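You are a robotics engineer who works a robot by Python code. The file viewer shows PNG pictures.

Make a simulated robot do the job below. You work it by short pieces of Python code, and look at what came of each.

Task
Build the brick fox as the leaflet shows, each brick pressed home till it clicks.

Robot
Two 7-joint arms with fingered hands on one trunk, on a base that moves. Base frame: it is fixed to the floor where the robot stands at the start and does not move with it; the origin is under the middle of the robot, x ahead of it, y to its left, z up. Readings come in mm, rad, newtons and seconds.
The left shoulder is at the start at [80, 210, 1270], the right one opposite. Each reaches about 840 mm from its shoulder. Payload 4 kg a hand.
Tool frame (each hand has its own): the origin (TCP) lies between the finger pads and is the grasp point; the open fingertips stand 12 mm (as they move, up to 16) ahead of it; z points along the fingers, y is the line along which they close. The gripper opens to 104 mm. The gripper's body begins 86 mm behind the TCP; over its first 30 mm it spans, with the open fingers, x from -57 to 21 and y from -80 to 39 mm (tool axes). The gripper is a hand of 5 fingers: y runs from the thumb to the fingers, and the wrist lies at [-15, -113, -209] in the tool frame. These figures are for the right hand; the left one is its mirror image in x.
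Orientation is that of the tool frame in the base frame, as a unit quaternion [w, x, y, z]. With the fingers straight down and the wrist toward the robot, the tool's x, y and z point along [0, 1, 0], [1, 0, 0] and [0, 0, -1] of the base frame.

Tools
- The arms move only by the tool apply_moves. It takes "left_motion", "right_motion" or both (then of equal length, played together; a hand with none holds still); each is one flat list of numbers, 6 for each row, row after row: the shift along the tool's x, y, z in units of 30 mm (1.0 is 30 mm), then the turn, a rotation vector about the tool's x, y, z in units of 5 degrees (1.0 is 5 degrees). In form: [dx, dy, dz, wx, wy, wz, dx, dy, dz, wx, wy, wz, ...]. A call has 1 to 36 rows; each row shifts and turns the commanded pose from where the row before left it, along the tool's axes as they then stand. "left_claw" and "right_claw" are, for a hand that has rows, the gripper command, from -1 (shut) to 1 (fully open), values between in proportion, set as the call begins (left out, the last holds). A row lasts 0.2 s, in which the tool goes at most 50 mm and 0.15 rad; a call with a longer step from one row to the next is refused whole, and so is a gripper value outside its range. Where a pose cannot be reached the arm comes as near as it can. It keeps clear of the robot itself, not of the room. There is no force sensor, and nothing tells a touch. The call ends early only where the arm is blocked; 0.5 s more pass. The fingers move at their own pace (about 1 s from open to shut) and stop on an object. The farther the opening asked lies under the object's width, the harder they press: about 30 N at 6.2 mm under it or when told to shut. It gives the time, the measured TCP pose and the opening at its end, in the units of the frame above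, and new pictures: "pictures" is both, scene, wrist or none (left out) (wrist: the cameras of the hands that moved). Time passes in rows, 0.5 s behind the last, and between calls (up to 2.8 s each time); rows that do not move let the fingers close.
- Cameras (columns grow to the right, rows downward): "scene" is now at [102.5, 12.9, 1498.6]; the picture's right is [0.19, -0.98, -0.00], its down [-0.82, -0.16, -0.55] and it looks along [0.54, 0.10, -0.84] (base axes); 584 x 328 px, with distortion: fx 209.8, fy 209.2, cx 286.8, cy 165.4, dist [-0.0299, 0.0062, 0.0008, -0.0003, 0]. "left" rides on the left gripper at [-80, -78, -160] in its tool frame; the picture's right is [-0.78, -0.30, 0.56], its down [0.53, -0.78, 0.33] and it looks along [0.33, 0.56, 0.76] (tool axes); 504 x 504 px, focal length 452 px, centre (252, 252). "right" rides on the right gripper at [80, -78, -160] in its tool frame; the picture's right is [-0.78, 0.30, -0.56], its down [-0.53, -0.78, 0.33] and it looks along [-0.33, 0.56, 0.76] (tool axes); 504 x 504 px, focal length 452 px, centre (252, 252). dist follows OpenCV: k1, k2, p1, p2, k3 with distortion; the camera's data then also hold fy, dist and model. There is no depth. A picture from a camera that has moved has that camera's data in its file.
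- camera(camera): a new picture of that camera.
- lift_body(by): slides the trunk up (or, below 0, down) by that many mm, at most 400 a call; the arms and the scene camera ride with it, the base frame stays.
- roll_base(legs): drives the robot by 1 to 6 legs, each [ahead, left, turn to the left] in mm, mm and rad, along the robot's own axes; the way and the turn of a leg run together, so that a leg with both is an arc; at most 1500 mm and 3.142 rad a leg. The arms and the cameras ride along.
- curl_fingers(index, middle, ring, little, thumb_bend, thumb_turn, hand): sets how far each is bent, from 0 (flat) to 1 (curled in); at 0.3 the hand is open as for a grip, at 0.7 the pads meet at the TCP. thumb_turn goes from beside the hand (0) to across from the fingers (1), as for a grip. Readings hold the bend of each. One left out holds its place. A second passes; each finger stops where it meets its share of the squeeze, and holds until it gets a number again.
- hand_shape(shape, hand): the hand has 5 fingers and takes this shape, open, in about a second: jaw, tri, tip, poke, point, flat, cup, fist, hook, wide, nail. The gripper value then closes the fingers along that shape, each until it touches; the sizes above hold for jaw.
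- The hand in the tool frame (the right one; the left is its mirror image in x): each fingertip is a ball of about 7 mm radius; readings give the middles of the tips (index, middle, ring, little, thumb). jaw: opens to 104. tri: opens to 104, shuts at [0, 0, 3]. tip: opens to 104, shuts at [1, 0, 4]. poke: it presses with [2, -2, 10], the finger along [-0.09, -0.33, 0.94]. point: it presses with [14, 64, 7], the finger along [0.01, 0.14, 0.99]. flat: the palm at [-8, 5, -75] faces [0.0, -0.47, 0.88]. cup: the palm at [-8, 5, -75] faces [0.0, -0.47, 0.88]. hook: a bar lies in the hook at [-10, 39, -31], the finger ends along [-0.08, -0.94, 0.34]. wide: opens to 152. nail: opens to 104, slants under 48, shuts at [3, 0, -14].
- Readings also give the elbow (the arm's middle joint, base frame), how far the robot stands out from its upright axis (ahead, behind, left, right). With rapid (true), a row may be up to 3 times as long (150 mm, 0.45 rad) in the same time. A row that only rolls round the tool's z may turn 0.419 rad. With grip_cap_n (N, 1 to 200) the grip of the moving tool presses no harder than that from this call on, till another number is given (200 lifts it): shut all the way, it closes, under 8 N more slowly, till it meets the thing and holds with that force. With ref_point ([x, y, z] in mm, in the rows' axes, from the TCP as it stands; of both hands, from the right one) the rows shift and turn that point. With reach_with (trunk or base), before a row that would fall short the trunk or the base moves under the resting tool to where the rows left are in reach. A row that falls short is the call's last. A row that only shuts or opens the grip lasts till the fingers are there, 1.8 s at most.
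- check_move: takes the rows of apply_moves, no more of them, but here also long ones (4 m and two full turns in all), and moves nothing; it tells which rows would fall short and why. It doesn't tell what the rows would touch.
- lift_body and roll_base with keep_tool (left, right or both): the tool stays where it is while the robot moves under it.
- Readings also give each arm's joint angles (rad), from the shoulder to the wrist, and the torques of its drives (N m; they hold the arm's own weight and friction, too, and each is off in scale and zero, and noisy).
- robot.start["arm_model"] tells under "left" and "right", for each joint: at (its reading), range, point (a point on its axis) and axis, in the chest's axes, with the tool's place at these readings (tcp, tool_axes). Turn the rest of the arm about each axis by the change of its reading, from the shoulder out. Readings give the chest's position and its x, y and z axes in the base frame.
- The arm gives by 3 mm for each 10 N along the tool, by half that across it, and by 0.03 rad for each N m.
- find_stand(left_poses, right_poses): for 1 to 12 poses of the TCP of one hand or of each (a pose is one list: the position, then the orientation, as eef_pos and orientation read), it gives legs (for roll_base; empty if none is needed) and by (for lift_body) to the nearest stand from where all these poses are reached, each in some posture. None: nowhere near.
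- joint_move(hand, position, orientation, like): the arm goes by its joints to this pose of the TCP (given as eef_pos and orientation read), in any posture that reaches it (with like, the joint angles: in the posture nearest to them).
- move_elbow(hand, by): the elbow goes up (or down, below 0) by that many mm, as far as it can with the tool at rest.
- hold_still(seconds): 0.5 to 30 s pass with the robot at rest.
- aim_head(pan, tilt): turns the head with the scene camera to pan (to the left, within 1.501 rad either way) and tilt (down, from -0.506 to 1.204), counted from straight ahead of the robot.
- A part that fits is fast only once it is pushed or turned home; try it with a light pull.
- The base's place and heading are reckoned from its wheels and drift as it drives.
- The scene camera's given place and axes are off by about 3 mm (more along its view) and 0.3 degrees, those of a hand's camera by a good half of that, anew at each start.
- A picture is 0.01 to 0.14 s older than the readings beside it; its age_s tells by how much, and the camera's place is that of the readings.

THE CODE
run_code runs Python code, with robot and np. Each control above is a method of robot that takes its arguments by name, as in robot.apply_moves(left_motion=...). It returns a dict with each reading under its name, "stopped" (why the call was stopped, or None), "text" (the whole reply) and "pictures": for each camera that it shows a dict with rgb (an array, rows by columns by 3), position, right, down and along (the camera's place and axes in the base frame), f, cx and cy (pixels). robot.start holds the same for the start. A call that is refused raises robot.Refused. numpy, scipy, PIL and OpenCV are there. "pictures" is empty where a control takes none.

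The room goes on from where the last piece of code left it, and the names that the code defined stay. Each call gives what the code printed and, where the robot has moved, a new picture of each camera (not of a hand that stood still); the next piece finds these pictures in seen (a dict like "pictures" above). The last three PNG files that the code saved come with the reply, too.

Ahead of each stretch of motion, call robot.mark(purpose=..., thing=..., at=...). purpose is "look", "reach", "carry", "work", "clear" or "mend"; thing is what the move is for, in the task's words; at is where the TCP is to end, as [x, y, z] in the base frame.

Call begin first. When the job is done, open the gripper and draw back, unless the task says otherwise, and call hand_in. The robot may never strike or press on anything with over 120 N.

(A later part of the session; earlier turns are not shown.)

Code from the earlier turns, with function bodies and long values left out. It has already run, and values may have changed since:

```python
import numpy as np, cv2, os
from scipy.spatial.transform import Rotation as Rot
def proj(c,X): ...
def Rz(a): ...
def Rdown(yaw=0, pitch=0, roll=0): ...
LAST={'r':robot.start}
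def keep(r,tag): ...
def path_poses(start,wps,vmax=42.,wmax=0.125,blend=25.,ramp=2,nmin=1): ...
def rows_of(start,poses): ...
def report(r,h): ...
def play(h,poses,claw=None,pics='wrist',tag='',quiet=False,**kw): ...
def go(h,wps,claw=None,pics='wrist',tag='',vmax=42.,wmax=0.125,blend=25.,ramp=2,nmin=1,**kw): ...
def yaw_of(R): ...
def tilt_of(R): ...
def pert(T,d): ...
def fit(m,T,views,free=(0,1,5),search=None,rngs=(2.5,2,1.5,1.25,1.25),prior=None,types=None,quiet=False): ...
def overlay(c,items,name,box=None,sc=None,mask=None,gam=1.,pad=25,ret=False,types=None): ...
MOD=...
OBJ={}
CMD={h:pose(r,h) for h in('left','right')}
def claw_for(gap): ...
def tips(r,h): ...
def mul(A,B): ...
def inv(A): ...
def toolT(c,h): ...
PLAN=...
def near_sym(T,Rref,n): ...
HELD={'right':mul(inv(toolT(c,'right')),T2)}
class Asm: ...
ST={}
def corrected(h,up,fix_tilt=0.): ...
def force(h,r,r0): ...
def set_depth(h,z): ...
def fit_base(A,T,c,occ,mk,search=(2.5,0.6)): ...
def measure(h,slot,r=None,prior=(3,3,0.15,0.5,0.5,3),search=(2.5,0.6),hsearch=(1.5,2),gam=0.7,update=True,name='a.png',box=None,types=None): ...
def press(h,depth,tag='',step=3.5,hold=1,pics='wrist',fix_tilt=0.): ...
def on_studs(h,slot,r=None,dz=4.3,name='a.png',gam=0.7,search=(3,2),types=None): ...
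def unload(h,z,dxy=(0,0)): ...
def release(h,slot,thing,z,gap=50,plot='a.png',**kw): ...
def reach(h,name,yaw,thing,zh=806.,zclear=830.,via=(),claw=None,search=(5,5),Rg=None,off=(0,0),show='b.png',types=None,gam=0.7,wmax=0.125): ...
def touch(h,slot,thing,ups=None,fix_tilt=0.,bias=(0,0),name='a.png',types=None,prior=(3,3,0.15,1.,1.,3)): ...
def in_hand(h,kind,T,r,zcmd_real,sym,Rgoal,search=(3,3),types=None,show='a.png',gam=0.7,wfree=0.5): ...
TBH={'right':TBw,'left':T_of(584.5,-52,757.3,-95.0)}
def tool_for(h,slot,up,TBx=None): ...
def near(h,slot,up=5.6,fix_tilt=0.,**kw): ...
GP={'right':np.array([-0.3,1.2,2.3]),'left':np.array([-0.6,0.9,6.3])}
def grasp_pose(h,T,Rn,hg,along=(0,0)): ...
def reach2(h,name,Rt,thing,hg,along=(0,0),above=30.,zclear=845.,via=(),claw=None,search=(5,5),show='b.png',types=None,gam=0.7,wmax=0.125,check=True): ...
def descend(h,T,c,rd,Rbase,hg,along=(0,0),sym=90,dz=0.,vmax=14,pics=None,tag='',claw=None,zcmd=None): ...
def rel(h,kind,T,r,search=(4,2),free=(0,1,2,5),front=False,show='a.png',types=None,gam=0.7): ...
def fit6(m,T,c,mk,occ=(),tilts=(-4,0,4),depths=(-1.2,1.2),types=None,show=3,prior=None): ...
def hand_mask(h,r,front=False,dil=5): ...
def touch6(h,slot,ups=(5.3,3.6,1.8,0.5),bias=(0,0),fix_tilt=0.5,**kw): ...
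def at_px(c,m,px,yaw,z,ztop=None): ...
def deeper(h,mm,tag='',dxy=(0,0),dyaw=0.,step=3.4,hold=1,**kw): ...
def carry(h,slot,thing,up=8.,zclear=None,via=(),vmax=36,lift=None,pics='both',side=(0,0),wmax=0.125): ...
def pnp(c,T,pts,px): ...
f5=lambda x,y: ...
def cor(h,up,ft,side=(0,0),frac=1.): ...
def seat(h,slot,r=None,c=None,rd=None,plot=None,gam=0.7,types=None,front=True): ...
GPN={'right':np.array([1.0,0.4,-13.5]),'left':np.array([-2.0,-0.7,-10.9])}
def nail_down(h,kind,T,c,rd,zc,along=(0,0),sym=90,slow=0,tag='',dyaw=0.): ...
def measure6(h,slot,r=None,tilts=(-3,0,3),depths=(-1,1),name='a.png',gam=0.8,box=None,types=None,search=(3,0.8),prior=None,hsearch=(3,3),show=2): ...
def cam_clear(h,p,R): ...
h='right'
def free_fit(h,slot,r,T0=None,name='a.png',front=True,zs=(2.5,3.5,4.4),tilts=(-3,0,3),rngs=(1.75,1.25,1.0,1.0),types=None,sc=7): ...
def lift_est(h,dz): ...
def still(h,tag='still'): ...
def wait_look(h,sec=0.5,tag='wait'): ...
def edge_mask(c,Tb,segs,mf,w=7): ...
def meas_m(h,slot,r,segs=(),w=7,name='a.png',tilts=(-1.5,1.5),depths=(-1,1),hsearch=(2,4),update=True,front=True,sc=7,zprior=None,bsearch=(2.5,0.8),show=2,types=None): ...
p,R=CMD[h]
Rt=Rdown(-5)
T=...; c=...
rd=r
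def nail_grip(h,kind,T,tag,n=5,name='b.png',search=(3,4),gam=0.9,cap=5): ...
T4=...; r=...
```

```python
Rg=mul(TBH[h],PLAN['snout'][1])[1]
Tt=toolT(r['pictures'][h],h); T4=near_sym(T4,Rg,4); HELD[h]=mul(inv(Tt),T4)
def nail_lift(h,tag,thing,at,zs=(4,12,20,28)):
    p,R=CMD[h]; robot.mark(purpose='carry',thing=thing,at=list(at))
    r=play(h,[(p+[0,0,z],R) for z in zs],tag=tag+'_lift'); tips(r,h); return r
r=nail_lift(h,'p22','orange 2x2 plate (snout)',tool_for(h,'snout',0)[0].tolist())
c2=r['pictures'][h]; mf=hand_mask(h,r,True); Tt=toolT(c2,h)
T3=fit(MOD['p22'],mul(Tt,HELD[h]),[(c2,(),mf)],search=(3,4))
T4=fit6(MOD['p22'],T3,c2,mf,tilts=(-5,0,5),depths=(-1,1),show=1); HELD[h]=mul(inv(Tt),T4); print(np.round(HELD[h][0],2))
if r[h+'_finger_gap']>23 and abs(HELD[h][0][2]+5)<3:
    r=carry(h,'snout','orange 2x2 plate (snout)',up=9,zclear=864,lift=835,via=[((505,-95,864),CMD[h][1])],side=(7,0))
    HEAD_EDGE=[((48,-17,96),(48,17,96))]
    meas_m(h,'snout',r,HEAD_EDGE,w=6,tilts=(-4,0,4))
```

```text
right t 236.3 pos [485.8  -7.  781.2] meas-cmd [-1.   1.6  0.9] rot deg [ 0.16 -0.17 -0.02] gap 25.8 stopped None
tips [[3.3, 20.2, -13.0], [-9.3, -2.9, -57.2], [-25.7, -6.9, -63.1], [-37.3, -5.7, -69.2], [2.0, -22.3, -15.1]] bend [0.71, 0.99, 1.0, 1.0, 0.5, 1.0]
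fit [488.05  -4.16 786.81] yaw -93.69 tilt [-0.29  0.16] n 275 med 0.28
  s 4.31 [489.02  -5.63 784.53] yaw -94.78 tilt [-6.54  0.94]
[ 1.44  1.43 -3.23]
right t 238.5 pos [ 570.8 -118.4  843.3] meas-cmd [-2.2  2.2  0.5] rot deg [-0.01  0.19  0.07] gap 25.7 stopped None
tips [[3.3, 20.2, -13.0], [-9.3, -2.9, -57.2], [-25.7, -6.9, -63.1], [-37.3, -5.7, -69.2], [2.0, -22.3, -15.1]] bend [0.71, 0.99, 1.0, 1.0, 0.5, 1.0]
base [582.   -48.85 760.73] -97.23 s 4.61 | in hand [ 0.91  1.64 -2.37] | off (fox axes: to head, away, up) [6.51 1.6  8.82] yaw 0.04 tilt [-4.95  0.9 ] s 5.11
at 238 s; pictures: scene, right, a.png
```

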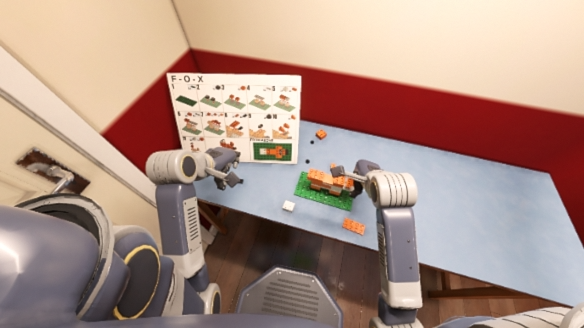

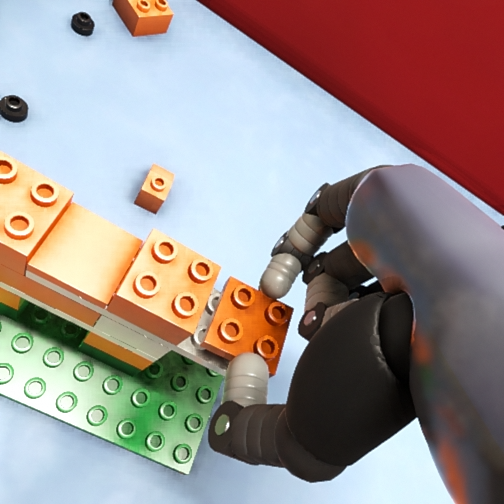

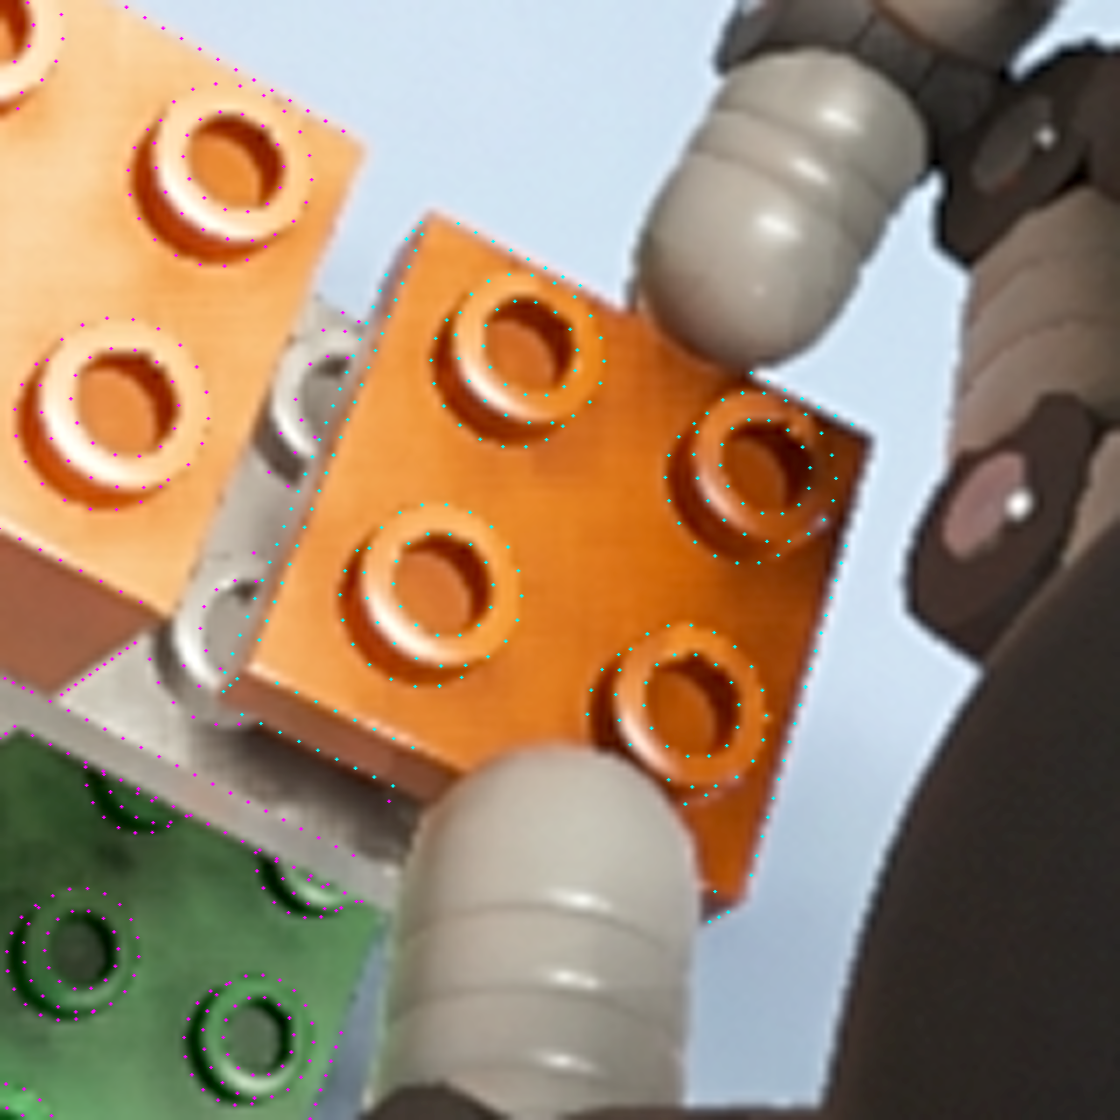

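```python
lift_est(h,0.4)
r=play(h,[cor(h,8,0.6,(4.5,0)),cor(h,6.3,1.0,(2.3,0)),cor(h,5.3,1.0,(1.1,0))],tag='snout_near'); tips(r,h)
meas_m(h,'snout',r,HEAD_EDGE,w=7,tilts=(-2,2))
```

```text
d [ 0.59 -6.49  9.22]
right t 239.5 pos [ 569.8 -114.5  839.2] meas-cmd [-2.5  0.5  0.4] rot deg [ 0.01 -0.19 -0.02] gap 25.7 stopped None
tips [[3.3, 20.2, -13.0], [-9.3, -2.9, -57.2], [-25.7, -6.9, -63.1], [-37.3, -5.7, -69.2], [2.0, -22.3, -15.1]] bend [0.71, 0.99, 1.0, 1.0, 0.5, 1.0]
base [582.66 -48.34 758.61] -97.36 s 4.65 | in hand [ 1.04  1.47 -2.59] | off (fox axes: to head, away, up) [1.03 0.02 5.96] yaw -0.05 tilt [-0.41 -0.27] s 5.39
at 239 s; pictures: scene, right, a.png
```

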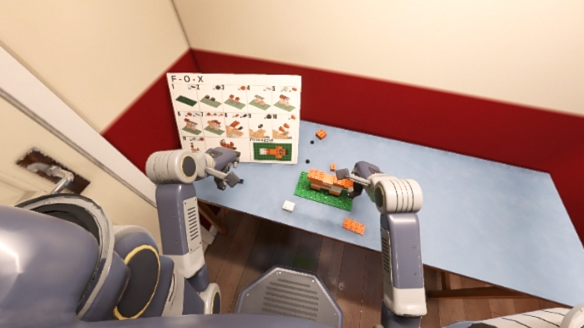

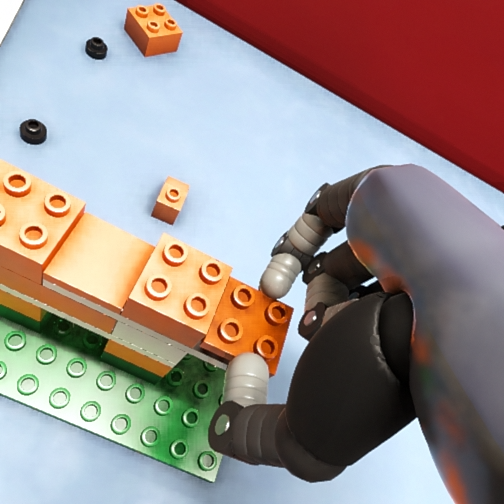

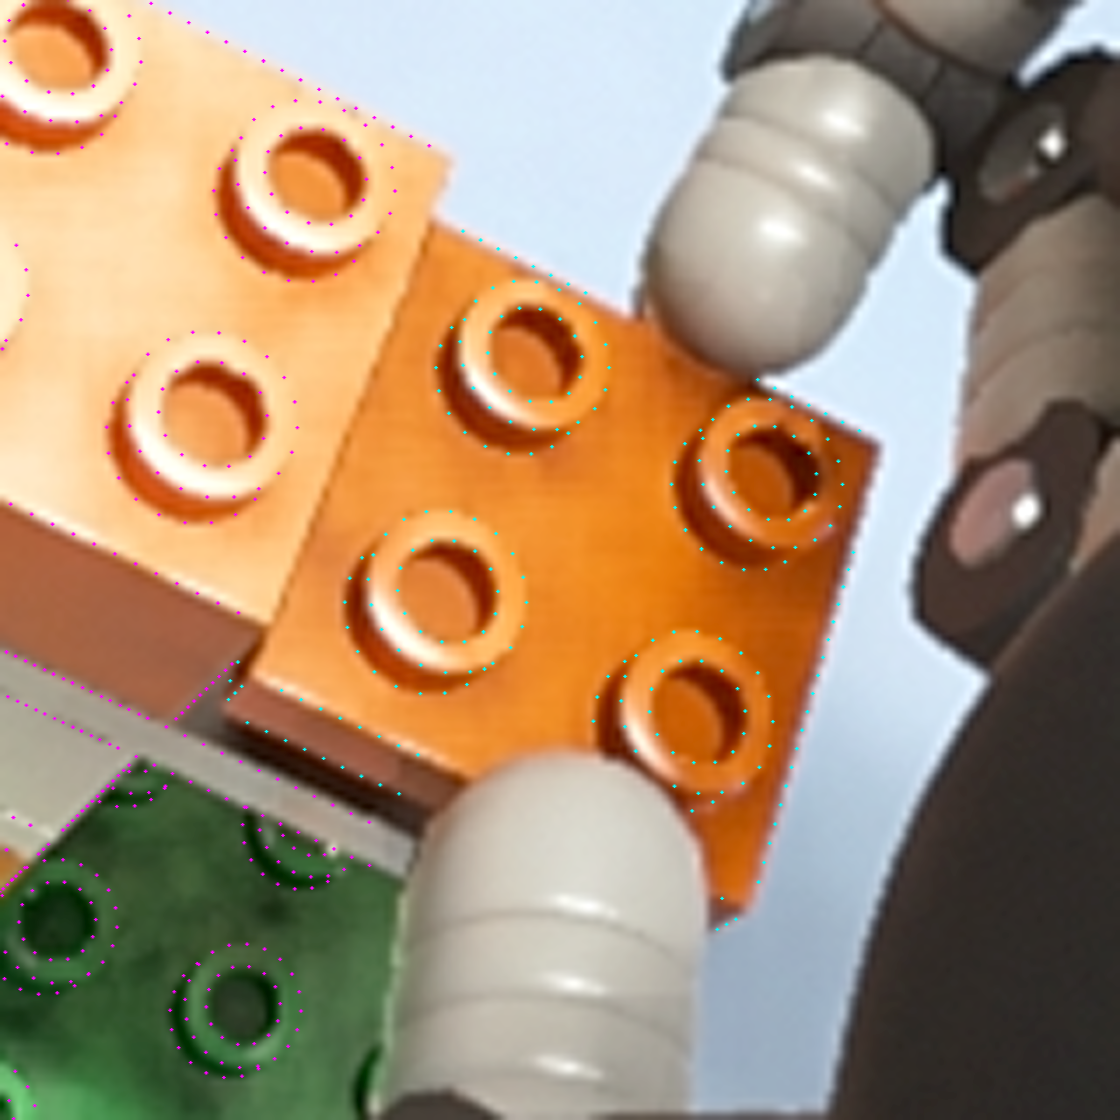

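```python
lift_est(h,0.5)
robot.mark(purpose='work',thing='orange 2x2 plate (snout)',at=corrected(h,0)[0].tolist())
ST['r0']=LAST['r']
r=play(h,[cor(h,u,0.,(0.25,0)) for u in(5.6,4.6,3.4,2.0,0.8)],tag='snout_touch'); print('F',force(h,r,ST['r0'])); tips(r,h)
meas_m(h,'snout',r,HEAD_EDGE,w=7,tilts=(-2,2)); seat(h,'snout',r)
```

```text
d [-0.35 -0.86  6.46]
right t 240.5 pos [ 570.3 -114.7  835.8] meas-cmd [-2.3 -0.4  2.6] rot deg [ 0.01 -0.2   0.09] gap 25.7 stopped None
F [ 0.4 -0.3 -3. ]
tips [[3.3, 20.2, -13.0], [-9.3, -2.9, -57.2], [-25.7, -6.9, -63.1], [-37.3, -5.7, -69.2], [2.0, -22.3, -15.1]] bend [0.71, 0.99, 1.0, 1.0, 0.5, 1.0]
base [582.2  -48.95 760.9 ] -97.14 s 4.67 | in hand [ 1.24  1.52 -2.7 ] | off (fox axes: to head, away, up) [0.26 0.5  2.55] yaw 0.20 tilt [ 0.87 -0.19] s 5.34
seat snout dz scan 3.50 fit 3.58 score 5.22 | with tilt 3.35 [1.11 0.43] | base [582.2  -48.95 760.9 ] -97.14 [-0.03 -0.1 ] s 4.67
at 241 s; pictures: scene, right, a.png
```

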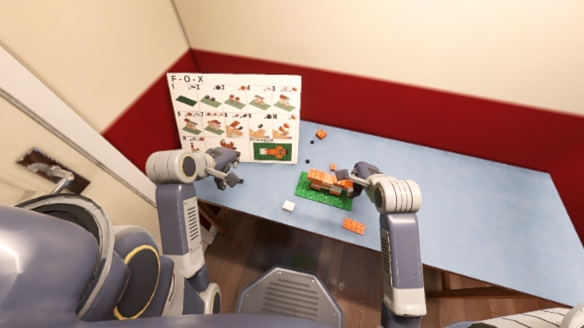

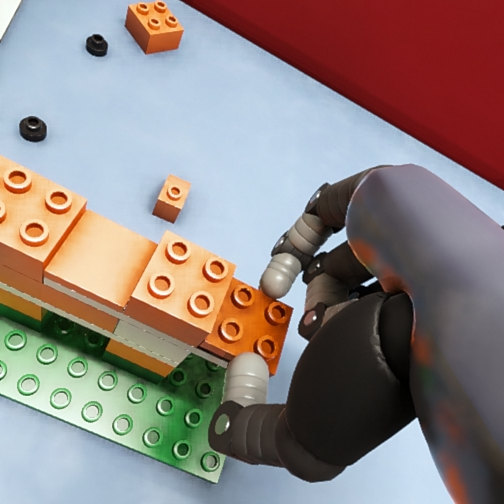

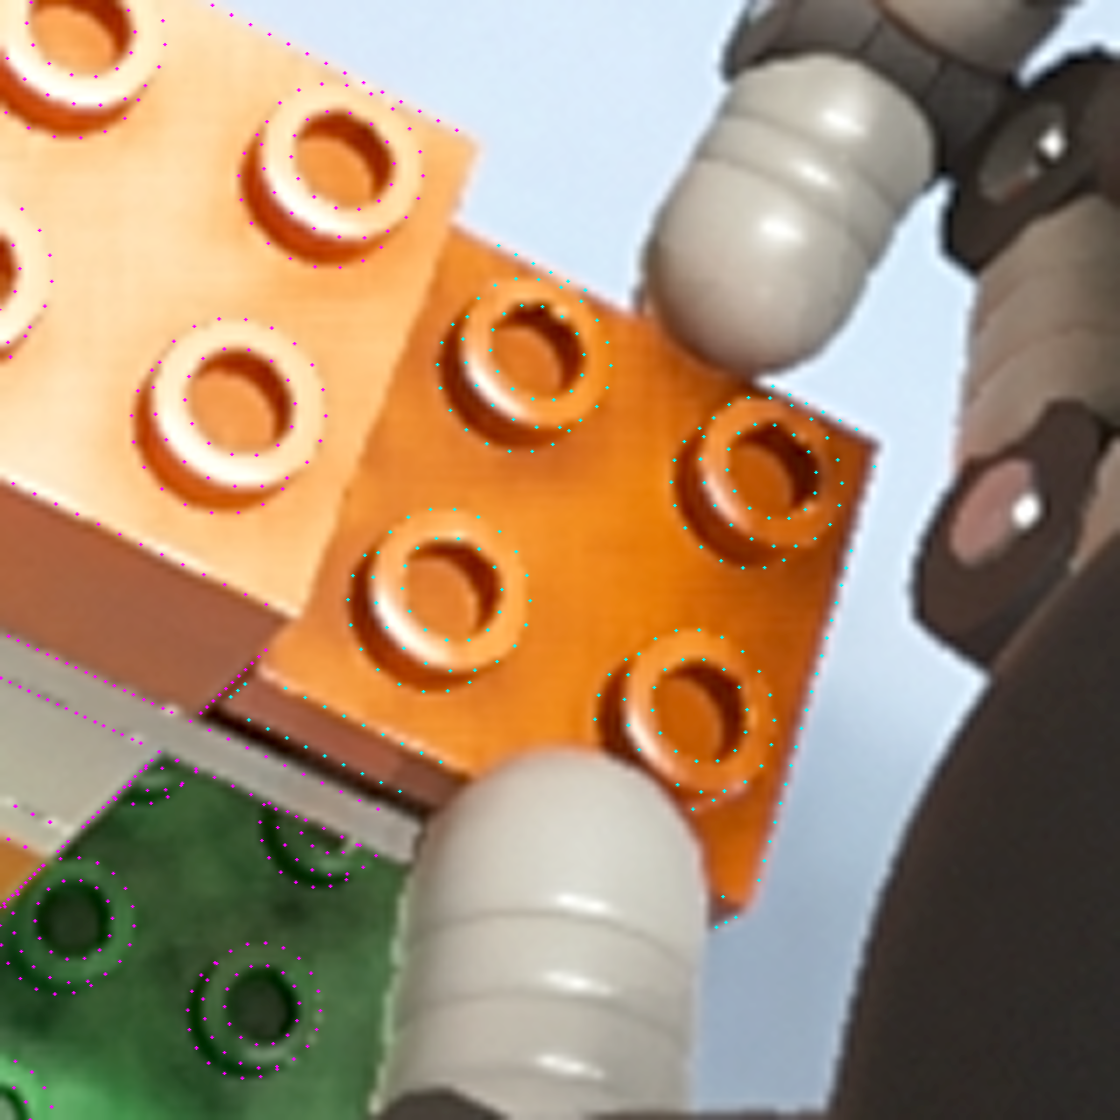

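```python
r=deeper(h,17,tag='snout_press',dxy=(-0.3,0),grip_cap_n=25)
seat(h,'snout',r,plot='a.png')
```

```text
right t 242.1 pos [ 572.2 -114.5  828.7] meas-cmd [-0.1 -0.2 12.5] rot deg [ 0.28 -1.06  0.34] gap 27.4 stopped None
tips [[3.2, 19.9, -13.4], [-8.7, -1.3, -58.1], [-25.8, -4.2, -66.3], [-36.7, -4.6, -70.7], [3.1, -22.7, -16.5]] bend [0.71, 1.0, 1.0, 1.0, 0.5, 1.0]
F [  5.3   1.9 -21.8]
seat snout dz scan -0.25 fit -0.08 score 5.06 | with tilt -0.22 [0.35 0.48] | base [581.78 -48.84 760.55] -97.15 [ 0.1  -0.12] s 4.53
at 242 s; pictures: scene, right, a.png
```

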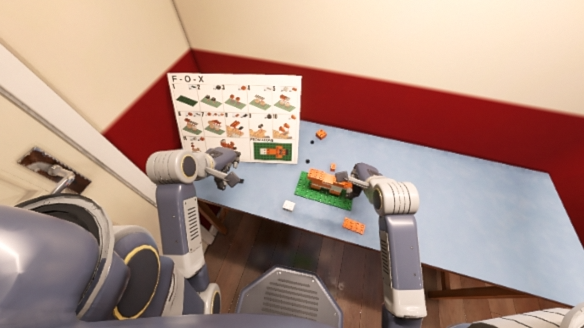

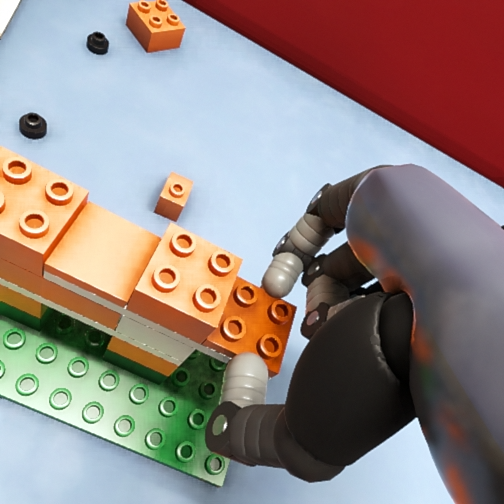

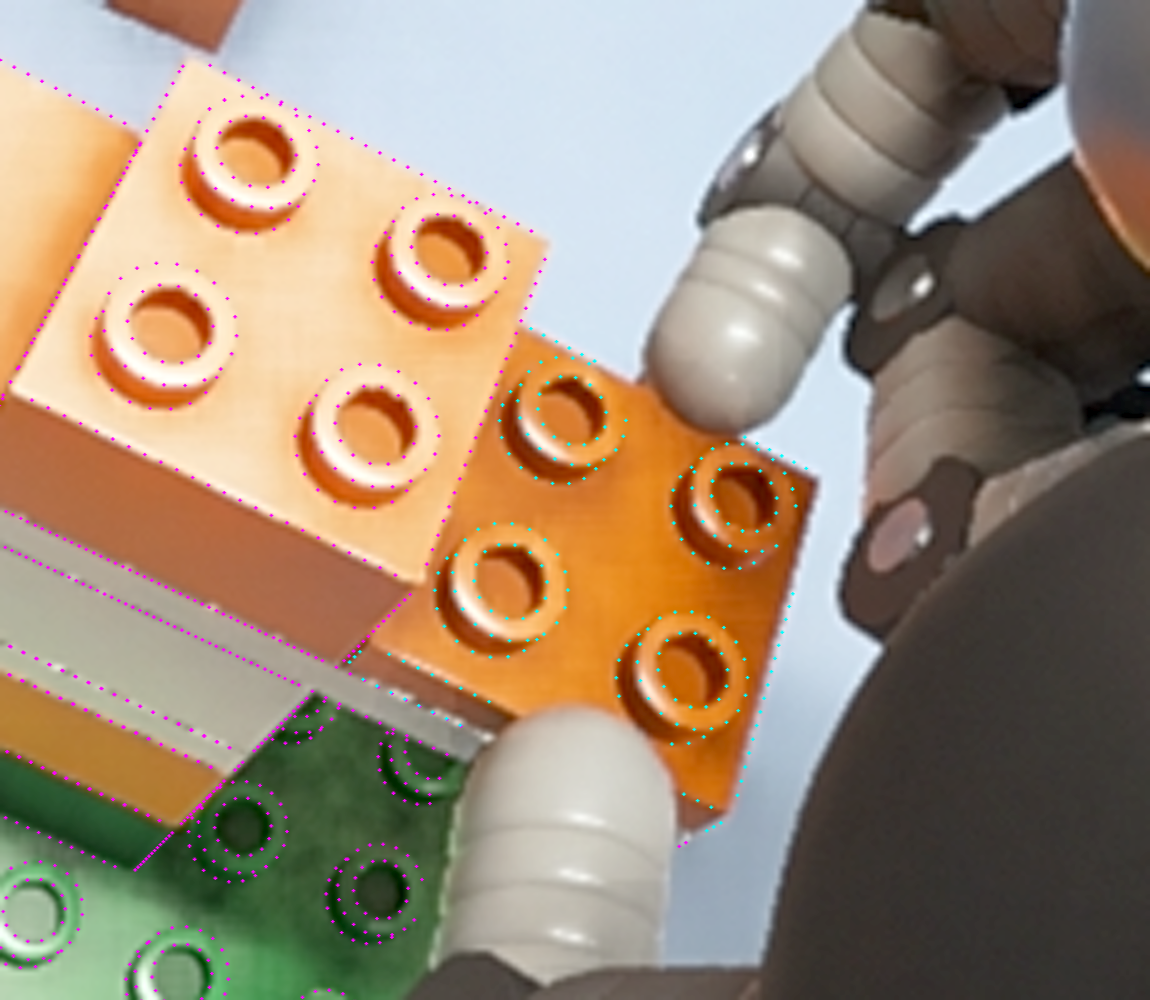

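```python
r=release(h,'snout','orange 2x2 plate (snout)',833.5,gap=43,plot='a.png')
def go2(wl,wr,cl=None,cr=None,tag='',pics='both',vmax=42,wmax=0.125,blend=15,lead=(0,0),**kw):
    P={}
    for hh,w,ld in(('left',wl,lead[0]),('right',wr,lead[1])):
        P[hh]=[CMD[hh]]*ld+path_poses(CMD[hh],[(np.array(a,float),b) for a,b in w],vmax,wmax,blend,2,1)
    n=max(len(v) for v in P.values()); a={}
    for hh in P:
        P[hh]+= [P[hh][-1]]*(n-len(P[hh])); a[hh+'_motion']=rows_of(CMD[hh],P[hh])
    t=robot.check_move(**a)['text']
    if 'fall short' in t or not t.lower().count('every row'): print(t); raise RuntimeError('reach')
    if cl is not None: a['left_claw']=float(cl)
    if cr is not None: a['right_claw']=float(cr)
    r=robot.apply_moves(pictures=pics,**a,**kw)
    for hh in P: CMD[hh]=P[hh][-1]; report(r,hh)
    if r['stopped']: print(r['text'])
    keep(r,tag); return r
GP['left']=GPN['left']
m,T=OBJ['t12']; RtL=Rdown(-87.5); g=grasp_pose('left',T,RtL,6); print(g)
p,R=CMD['right']
robot.mark(purpose='reach',thing='black 1x2 tile (nose)',at=g.tolist())
r=go2([(np.r_[g[:2],835],Rdown(-60)),(g+[0,0,24],RtL)],[(p+[0,-3,26],R),((545,-220,872),Rdown(-10)),((520,-330,862),Rdown(-12))],cl=claw_for(42),cr=claw_for(42),tag='t12_hover')
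h='left'; rd=r; c=r['pictures'][h]; tips(r,h)
T=fit(m,T,[(c,(),hand_mask(h,r))],search=(6,5)); OBJ['t12'][1]=T
overlay(c,[(m,T)],'b.png',pad=45,gam=0.7)
```

```text
right t 244.7 pos [ 571.4 -114.3  834.9] meas-cmd [-0.9  0.   1.4] rot deg [ 0.01 -0.2   0.09] gap 42.8 stopped None
seat snout dz scan 0.00 fit -0.09 score 5.09 | with tilt -0.19 [0.27 0.42] | base [581.61 -48.2  759.45] -97.69 [ 0.06 -0.02] s 4.68
[559.05448141 249.28735136 752.3       ]
left t 247.9 pos [559.7 248.2 774.7] meas-cmd [ 0.6 -1.1 -1.6] rot deg [ 0.11  0.12 -0.09] gap 41.8 stopped None
right t 247.9 pos [ 519.3 -329.6  863.2] meas-cmd [-0.7  0.4  1.2] rot deg [ 0.07 -0.09  0.23] gap 42.8 stopped None
tips [[-1.5, 27.7, -14.1], [8.3, -4.6, -46.7], [25.0, -6.0, -56.0], [37.1, -8.3, -61.9], [-0.3, -28.7, -15.1]] bend [0.63, 0.93, 0.95, 0.96, 0.41, 1.0]
fit [553.77 252.26 757.2 ] yaw -87.18 tilt [-0.  0.] n 105 med 0.11
at 248 s; pictures: scene, right, left, a.png, b.png
```

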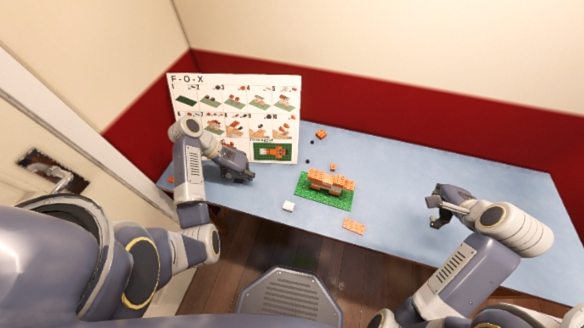

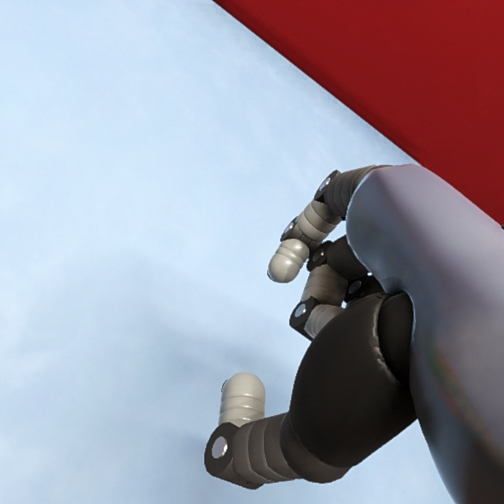

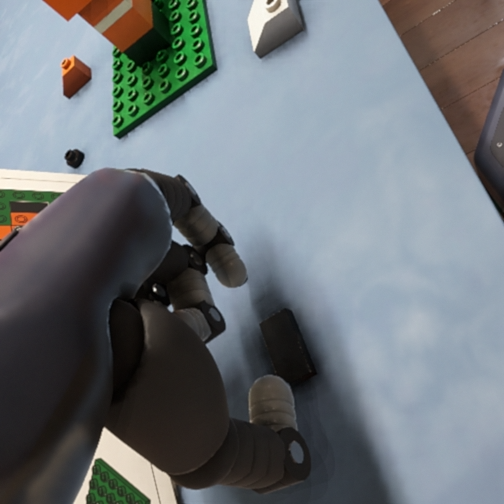

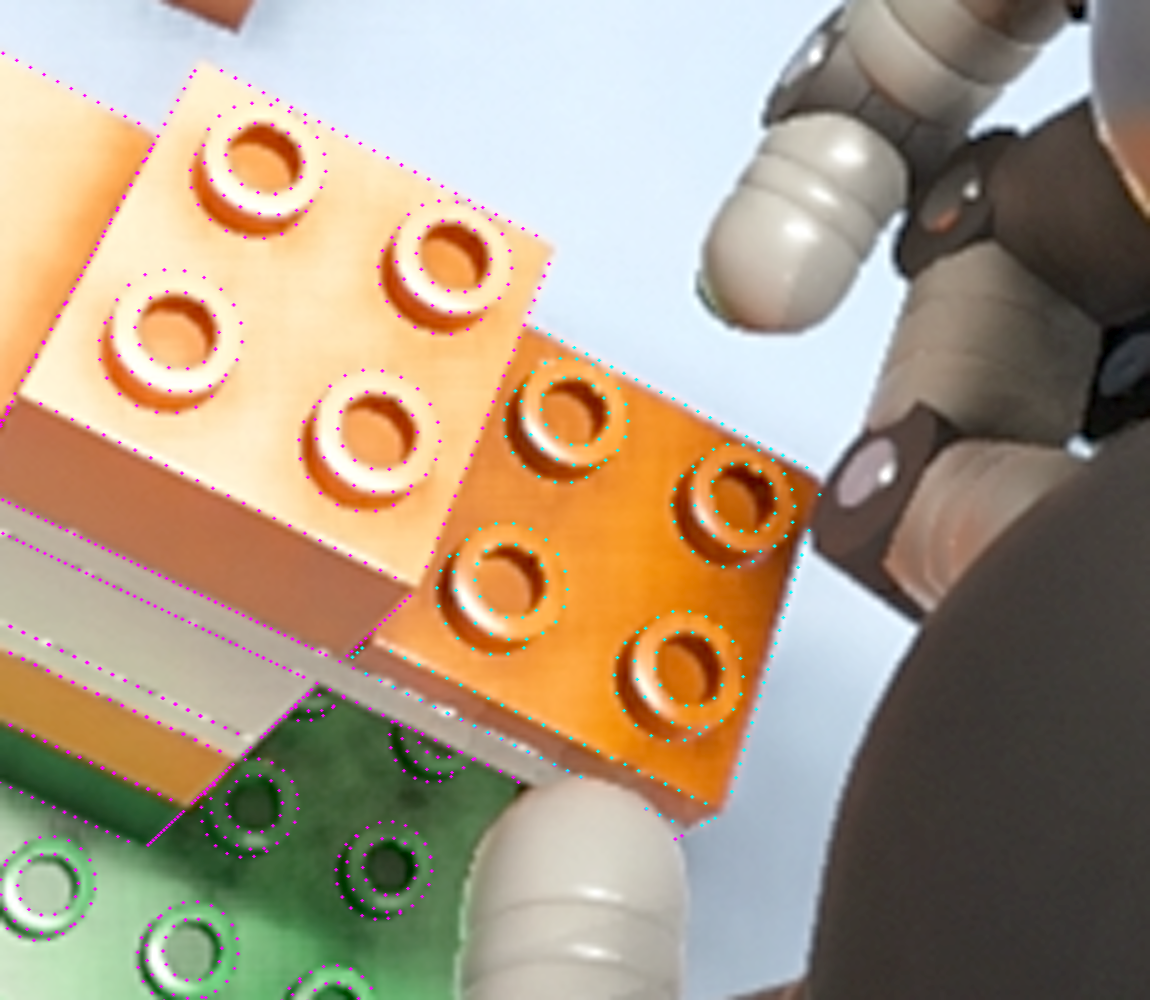

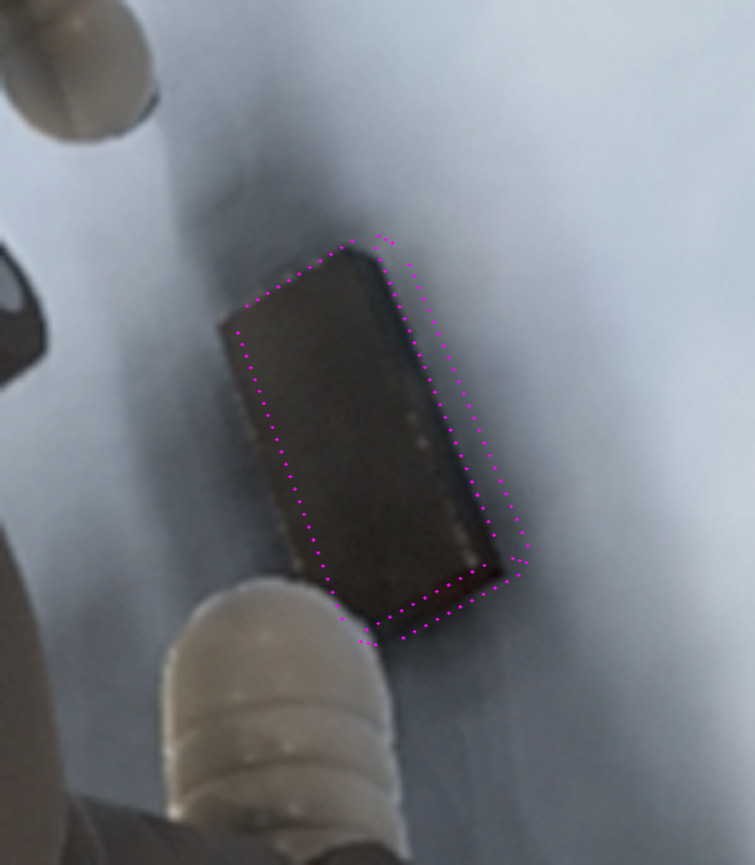

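```python
from scipy.optimize import minimize
from scipy.ndimage import gaussian_filter, map_coordinates
def box_verts(a,b,hh): return np.array([(x,y,z) for x in(-a,a) for y in(-b,b) for z in(0,hh)],float)
def rnd_verts(rad=7.9,hh=6.4,rs=4.7,hs=4.4):
    t=np.linspace(0,2*np.pi,48,endpoint=False); o=np.c_[np.cos(t),np.sin(t)]
    return np.vstack([np.c_[o*rad,np.zeros(48)],np.c_[o*rad,np.full(48,hh)],np.c_[o*rs,np.full(48,hh+hs)]])
VERT={'t12':box_verts(15.9,7.9,6.4),'rnd':rnd_verts()}
def sil_pts(V,T,c,step=1.0):
    uv=proj(c,V@T[1].T+T[0]); idx=cv2.convexHull(uv.astype(np.float32),returnPoints=False).ravel(); P=uv[idx]; ctr=P.mean(0); o=[];n=[];w=[]
    for a,b in zip(P,np.roll(P,-1,0)):
        L=np.linalg.norm(b-a)
        if L<1e-3: continue
        k=max(1,int(round(L/step))); nn=np.array([b[1]-a[1],a[0]-b[0]])/L
        if nn@((a+b)/2-ctr)<0: nn=-nn
        for i in range(k): o.append(a+(b-a)*(i+.5)/k); n.append(nn); w.append(L/k)
    return np.array(o),np.array(n),np.array(w)
def sil_score(V,T,c,L,mk,dd=0.8):
    o,n,w=sil_pts(V,T,c); f=lambda q:map_coordinates(L,[q[:,1],q[:,0]],order=1,mode='nearest')
    ok=1-map_coordinates(mk.astype(float),[o[:,1],o[:,0]],order=1,mode='nearest') if mk is not None else 1
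    g=f(o+dd*n)-f(o-dd*n); g=np.sign(g)*np.abs(g)**0.6
    return (g*w*ok).sum()/max((w*ok).sum(),1)
def sil_fit(kind,T,c,mk,free=(0,1,5),search=3,prior=None,quiet=False):
    V=VERT[kind]; G=c['rgb'].astype(float).max(2); free=list(free); T00=T
    def sc(x,L,dd):
        d=np.zeros(6); d[free]=x; Tn=pert(T,d); s=sil_score(V,Tn,c,L,mk,dd)
        if prior is not None: s-=0.02*np.sum((np.r_[Tn[0]-T00[0],np.degrees(Rot.from_matrix(Tn[1]@T00[1].T).as_rotvec())]/np.array(prior))**2)
        return -s
    if search:
        L=gaussian_filter(np.sqrt(G),1.3); g=np.arange(-search,search+.01,0.5)
        b=max(((sil_score(V,(T[0]+[x,y,0],T[1]),c,L,mk,1.5),x,y) for x in g for y in g)); T=(T[0]+[b[1],b[2],0],T[1])
    for sg,dd in((1.0,1.2),(0.5,0.8)):
        L=gaussian_filter(np.sqrt(G),sg); n=len(free)
        o=minimize(sc,np.zeros(n),args=(L,dd),method='Nelder-Mead',options=dict(initial_simplex=np.vstack([np.zeros(n),np.diag([0.5 if i<3 else 1.5 for i in free])]),xatol=0.01,fatol=1e-4,maxiter=900))
        d=np.zeros(6); d[free]=o.x; T=pert(T,d)
    if not quiet: print('sil',np.round(T[0],2),'yaw %.2f'%yaw_of(T[1]),'tilt',tilt_of(T[1]),'s %.3f'%-o.fun)
    return T
T=sil_fit('t12',T,c,hand_mask(h,r)); OBJ['t12'][1]=T
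overlay(c,[(m,T)],'b.png',pad=30,gam=0.5)
```

```text
sil [556.33 252.4  757.2 ] yaw -88.05 tilt [-0.  0.] s 1.015
at 248 s; pictures: b.png
```

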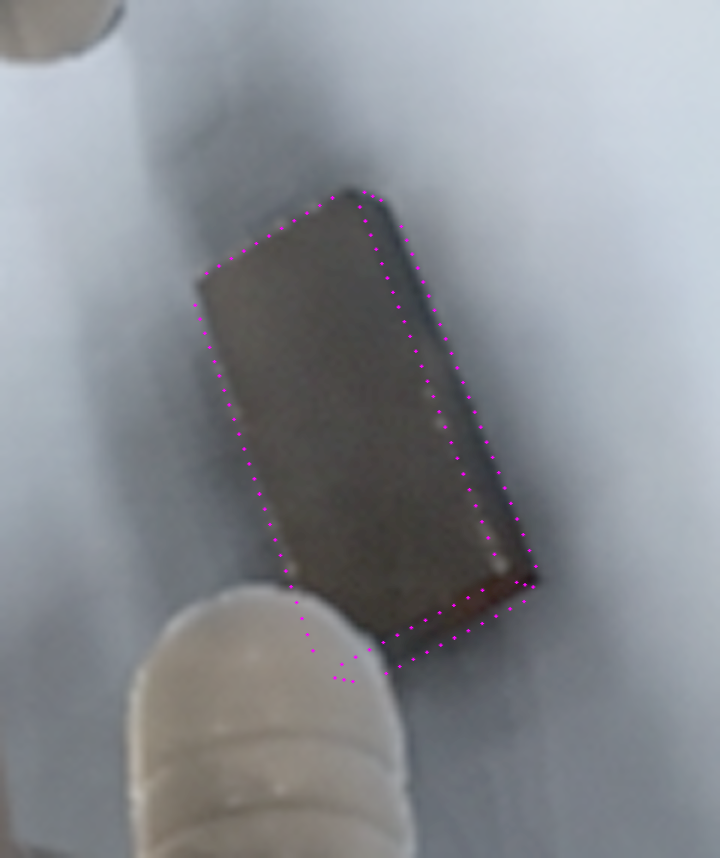

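```python
GP['left']=np.array([-4.0,-0.4,-10.9]); GPN['left']=GP['left']
robot.mark(purpose='reach',thing='black 1x2 tile (nose)',at=[560,252,752])
r=nail_down(h,'t12',T,c,rd,752.3,tag='t12')
c2=r['pictures'][h]; T2=sil_fit('t12',T,c2,hand_mask(h,r)); print('in tool',np.round(mul(inv(toolT(c2,h)),T2)[0],2))
overlay(c2,[(m,T2)],'b.png',pad=40,gam=0.5)
```

```text
to [560.  253.3] 752.3 turn -0.58
left t 249.0 pos [560.8 252.6 753.8] meas-cmd [ 0.8 -0.7  1.5] rot deg [ 0.12 -0.46  0.03] gap 41.9 stopped None
tips [[-1.5, 27.7, -14.1], [8.3, -4.6, -46.7], [25.0, -6.0, -56.0], [37.1, -8.3, -61.9], [-0.3, -28.7, -15.1]] bend [0.64, 0.93, 0.95, 0.96, 0.41, 1.0]
F [-0.5  0.4 -3.7]
sil [556.07 251.4  757.2 ] yaw -87.38 tilt [-0.  0.] s 0.607
in tool [-3.5   0.45 -2.64]
at 249 s; pictures: scene, left, b.png
```

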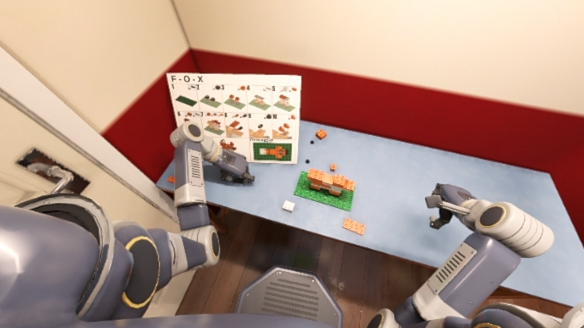

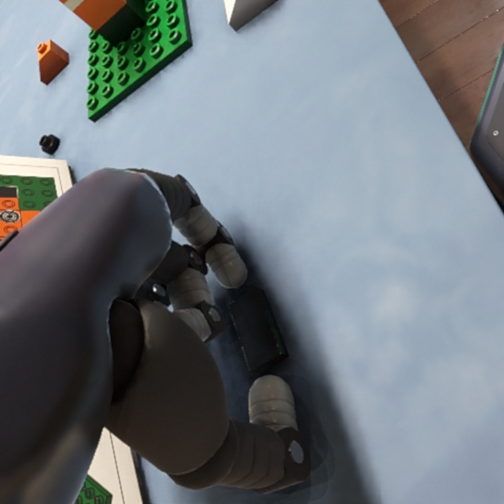

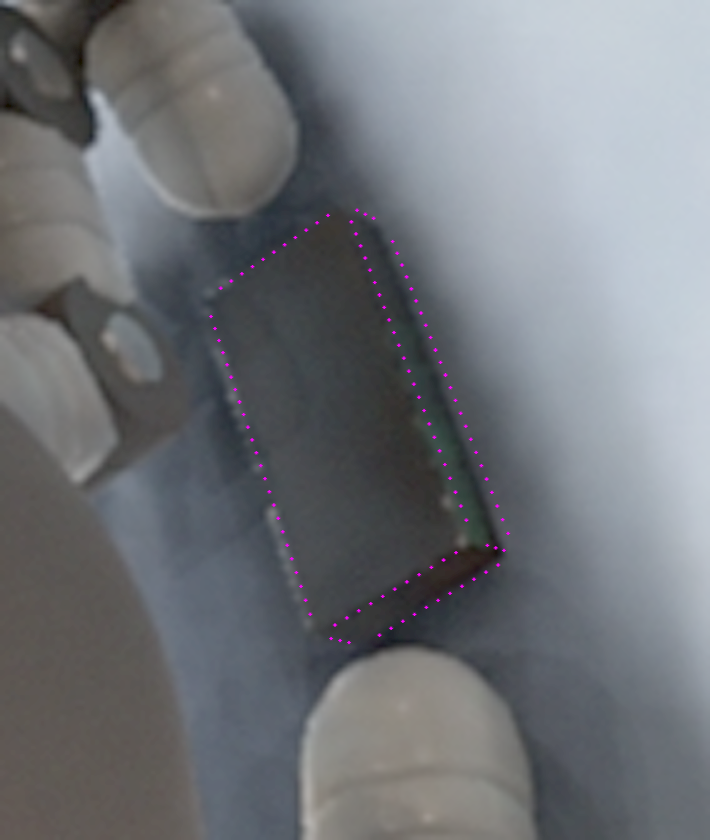

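```python
r=play(h,[CMD[h]]*6,claw=-1,tag='t12_grip',grip_cap_n=5); tips(r,h)
c2=r['pictures'][h]; T3=sil_fit('t12',T2,c2,hand_mask(h,r)); HELD[h]=mul(inv(toolT(c2,h)),T3); print('in tool',np.round(HELD[h][0],2))
overlay(c2,[(m,T3)],'a.png',pad=40,gam=0.5)
if 24<r[h+'_finger_gap']<29.5:
    r=nail_lift(h,'t12','black 1x2 tile (nose)',[570,-120,840],zs=(4,12,20,28,36))
    c2=r['pictures'][h]; Tt=toolT(c2,h); mk=hand_mask(h,r)
    T4=sil_fit('t12',mul(Tt,HELD[h]),c2,mk); T4=sil_fit('t12',T4,c2,mk,free=range(6),search=0,prior=(3,3,2,15,15,8))
    print('in tool',np.round(mul(inv(Tt),T4)[0],2)); overlay(c2,[(m,T4)],'b.png',pad=40,gam=0.5)
```

```text
left t 251.2 pos [559.4 253.8 753.2] meas-cmd [-0.6  0.5  0.9] rot deg [ 0.24 -0.45  0.03] gap 27.3 stopped None
tips [[-2.8, 19.9, -14.7], [7.7, -3.3, -57.1], [25.0, -4.3, -64.7], [37.0, -6.2, -68.6], [-1.9, -22.4, -15.1]] bend [0.71, 1.0, 1.0, 1.0, 0.5, 1.0]
sil [555.91 253.16 757.2 ] yaw -89.31 tilt [-0.  0.] s 0.717
in tool [-3.54 -0.5  -3.18]
left t 252.6 pos [558.9 253.4 789.2] meas-cmd [-1.1  0.1  0.9] rot deg [ 0.24 -0.45  0.03] gap 27.1 stopped None
tips [[-2.8, 19.9, -14.7], [7.7, -3.3, -57.1], [25.0, -4.3, -64.7], [37.0, -6.2, -68.6], [-1.9, -22.4, -15.1]] bend [0.71, 1.0, 1.0, 1.0, 0.5, 1.0]
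sil [554.65 254.72 794.42] yaw -88.73 tilt [-0.18  0.15] s 1.593
sil [554.66 252.79 793.49] yaw -85.90 tilt [ 3.54 12.64] s 1.926
in tool [-3.8   0.67 -2.26]
at 253 s; pictures: scene, left, a.png, b.png
```

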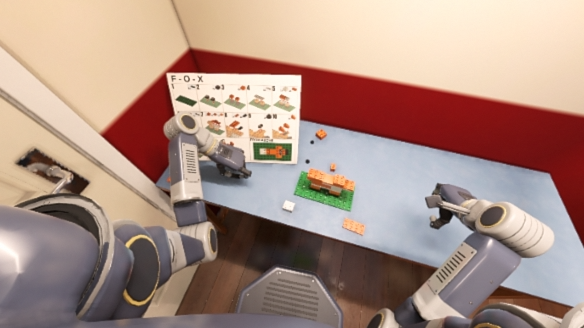

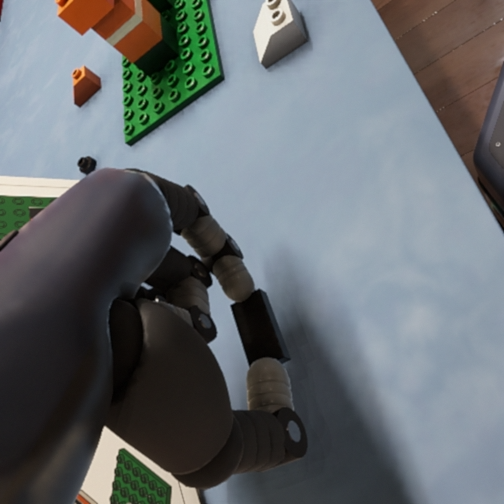

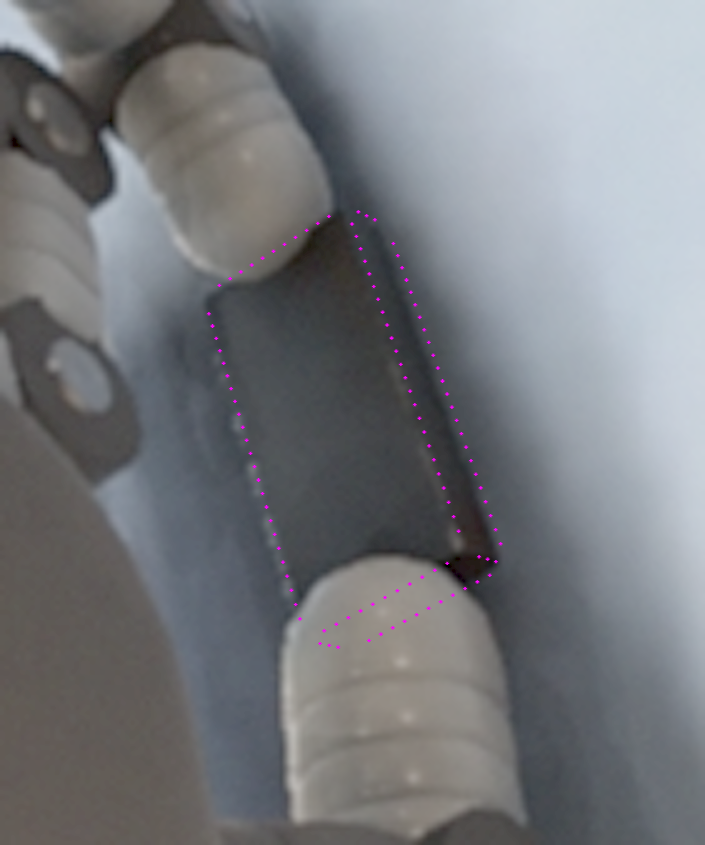

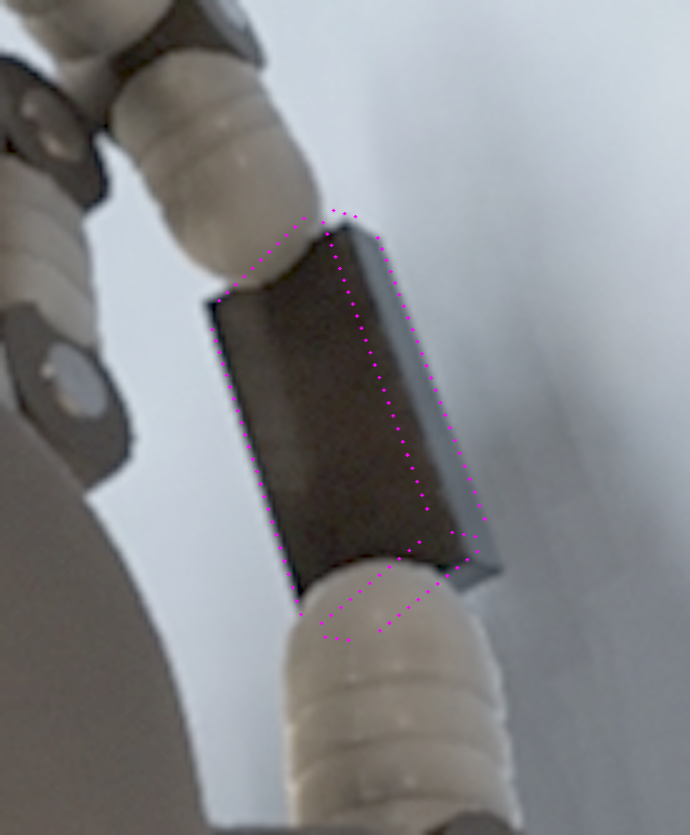

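```python
mf=hand_mask(h,r,True)
T4=fit6(m,mul(Tt,HELD[h]),c2,mk,tilts=(-4,0,4),depths=(-1,1),show=4,prior=(3,3,2,6,15,6))
print('in tool',np.round(mul(inv(Tt),T4)[0],2)); overlay(c2,[(m,T4)],'b.png',pad=30,gam=0.5,mask=mk)
```

```text
s 5.24 [556.23 253.22 792.19] yaw -88.10 tilt [ 0.94 -5.1 ]
  s 5.24 [556.18 253.26 792.26] yaw -88.08 tilt [ 0.96 -5.01]
  s 5.23 [556.14 253.3  792.33] yaw -88.07 tilt [ 0.99 -4.93]
  s 5.22 [556.32 253.09 792.02] yaw -88.42 tilt [ 0.13 -5.16]
in tool [-2.23  0.29 -0.95]
at 253 s; pictures: b.png
```

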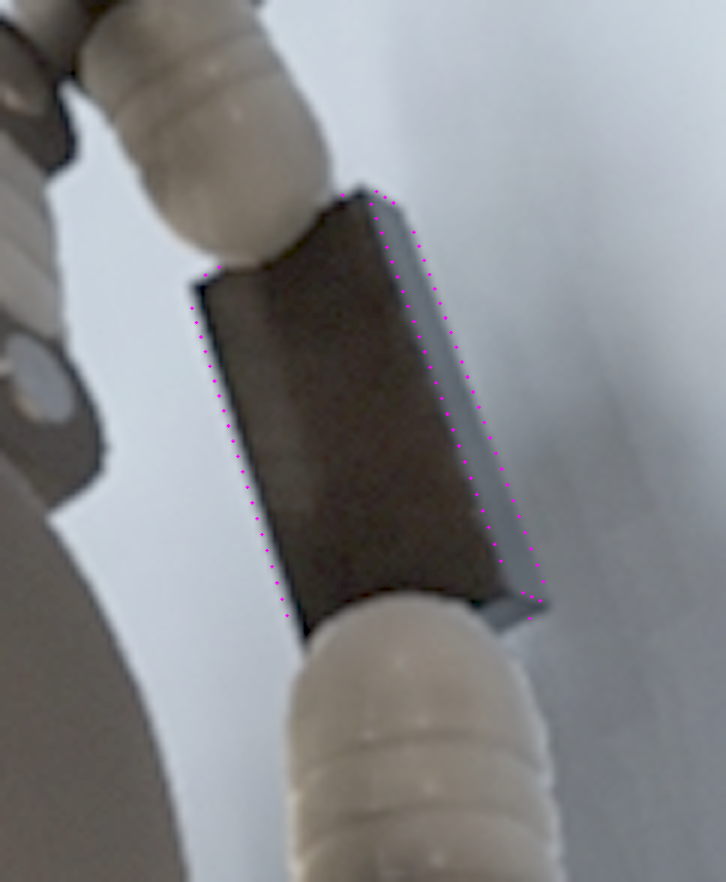

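```python
v=c2['position']-T4[0]; T4=(T4[0]+v/v[2]*1.0,T4[1]); HELD[h]=mul(inv(Tt),T4)
TBH['left']=(np.array([578.2,-48.2,758.4]),Rz(-97.9)); ST['TBleft']=TBH['left']
tg=tool_for(h,'nose',0); print(np.round(tg[0],1),np.round(tg[1],3))
r=carry(h,'nose','black 1x2 tile (nose)',up=10,zclear=880,lift=850,via=[((555,120,880),Rdown(-55)),((562,-60,880),tg[1])],side=(2,0))
c=r['pictures'][h]
meas_m(h,'nose',r,tilts=(-4,0,4),front=False,zprior=0.3,bsearch=(4,1.2),hsearch=(2,3))
```

```text
[ 568.9 -117.   839.4] [[ 0.136  0.991 -0.002]
 [ 0.987 -0.135 -0.084]
 [-0.084  0.009 -0.996]]
left t 256.5 pos [ 567.1 -119.9  849.1] meas-cmd [-1.5 -2.1 -0.8] rot deg [ 0.03 -0.06 -0.08] gap 26.2 stopped None
tips [[-2.7, 20.5, -13.7], [7.7, -3.3, -57.1], [25.0, -4.3, -64.7], [37.0, -6.2, -68.6], [-3.7, -21.5, -14.4]] bend [0.71, 1.0, 1.0, 1.0, 0.5, 1.0]
base [579.13 -48.49 758.67] -98.08 s 3.82 | in hand [-2.87 -0.52 -1.92] | off (fox axes: to head, away, up) [ 3.04 -2.36 10.5 ] yaw 3.02 tilt [5.59 0.37] s 4.18
at 257 s; pictures: scene, left, a.png
```

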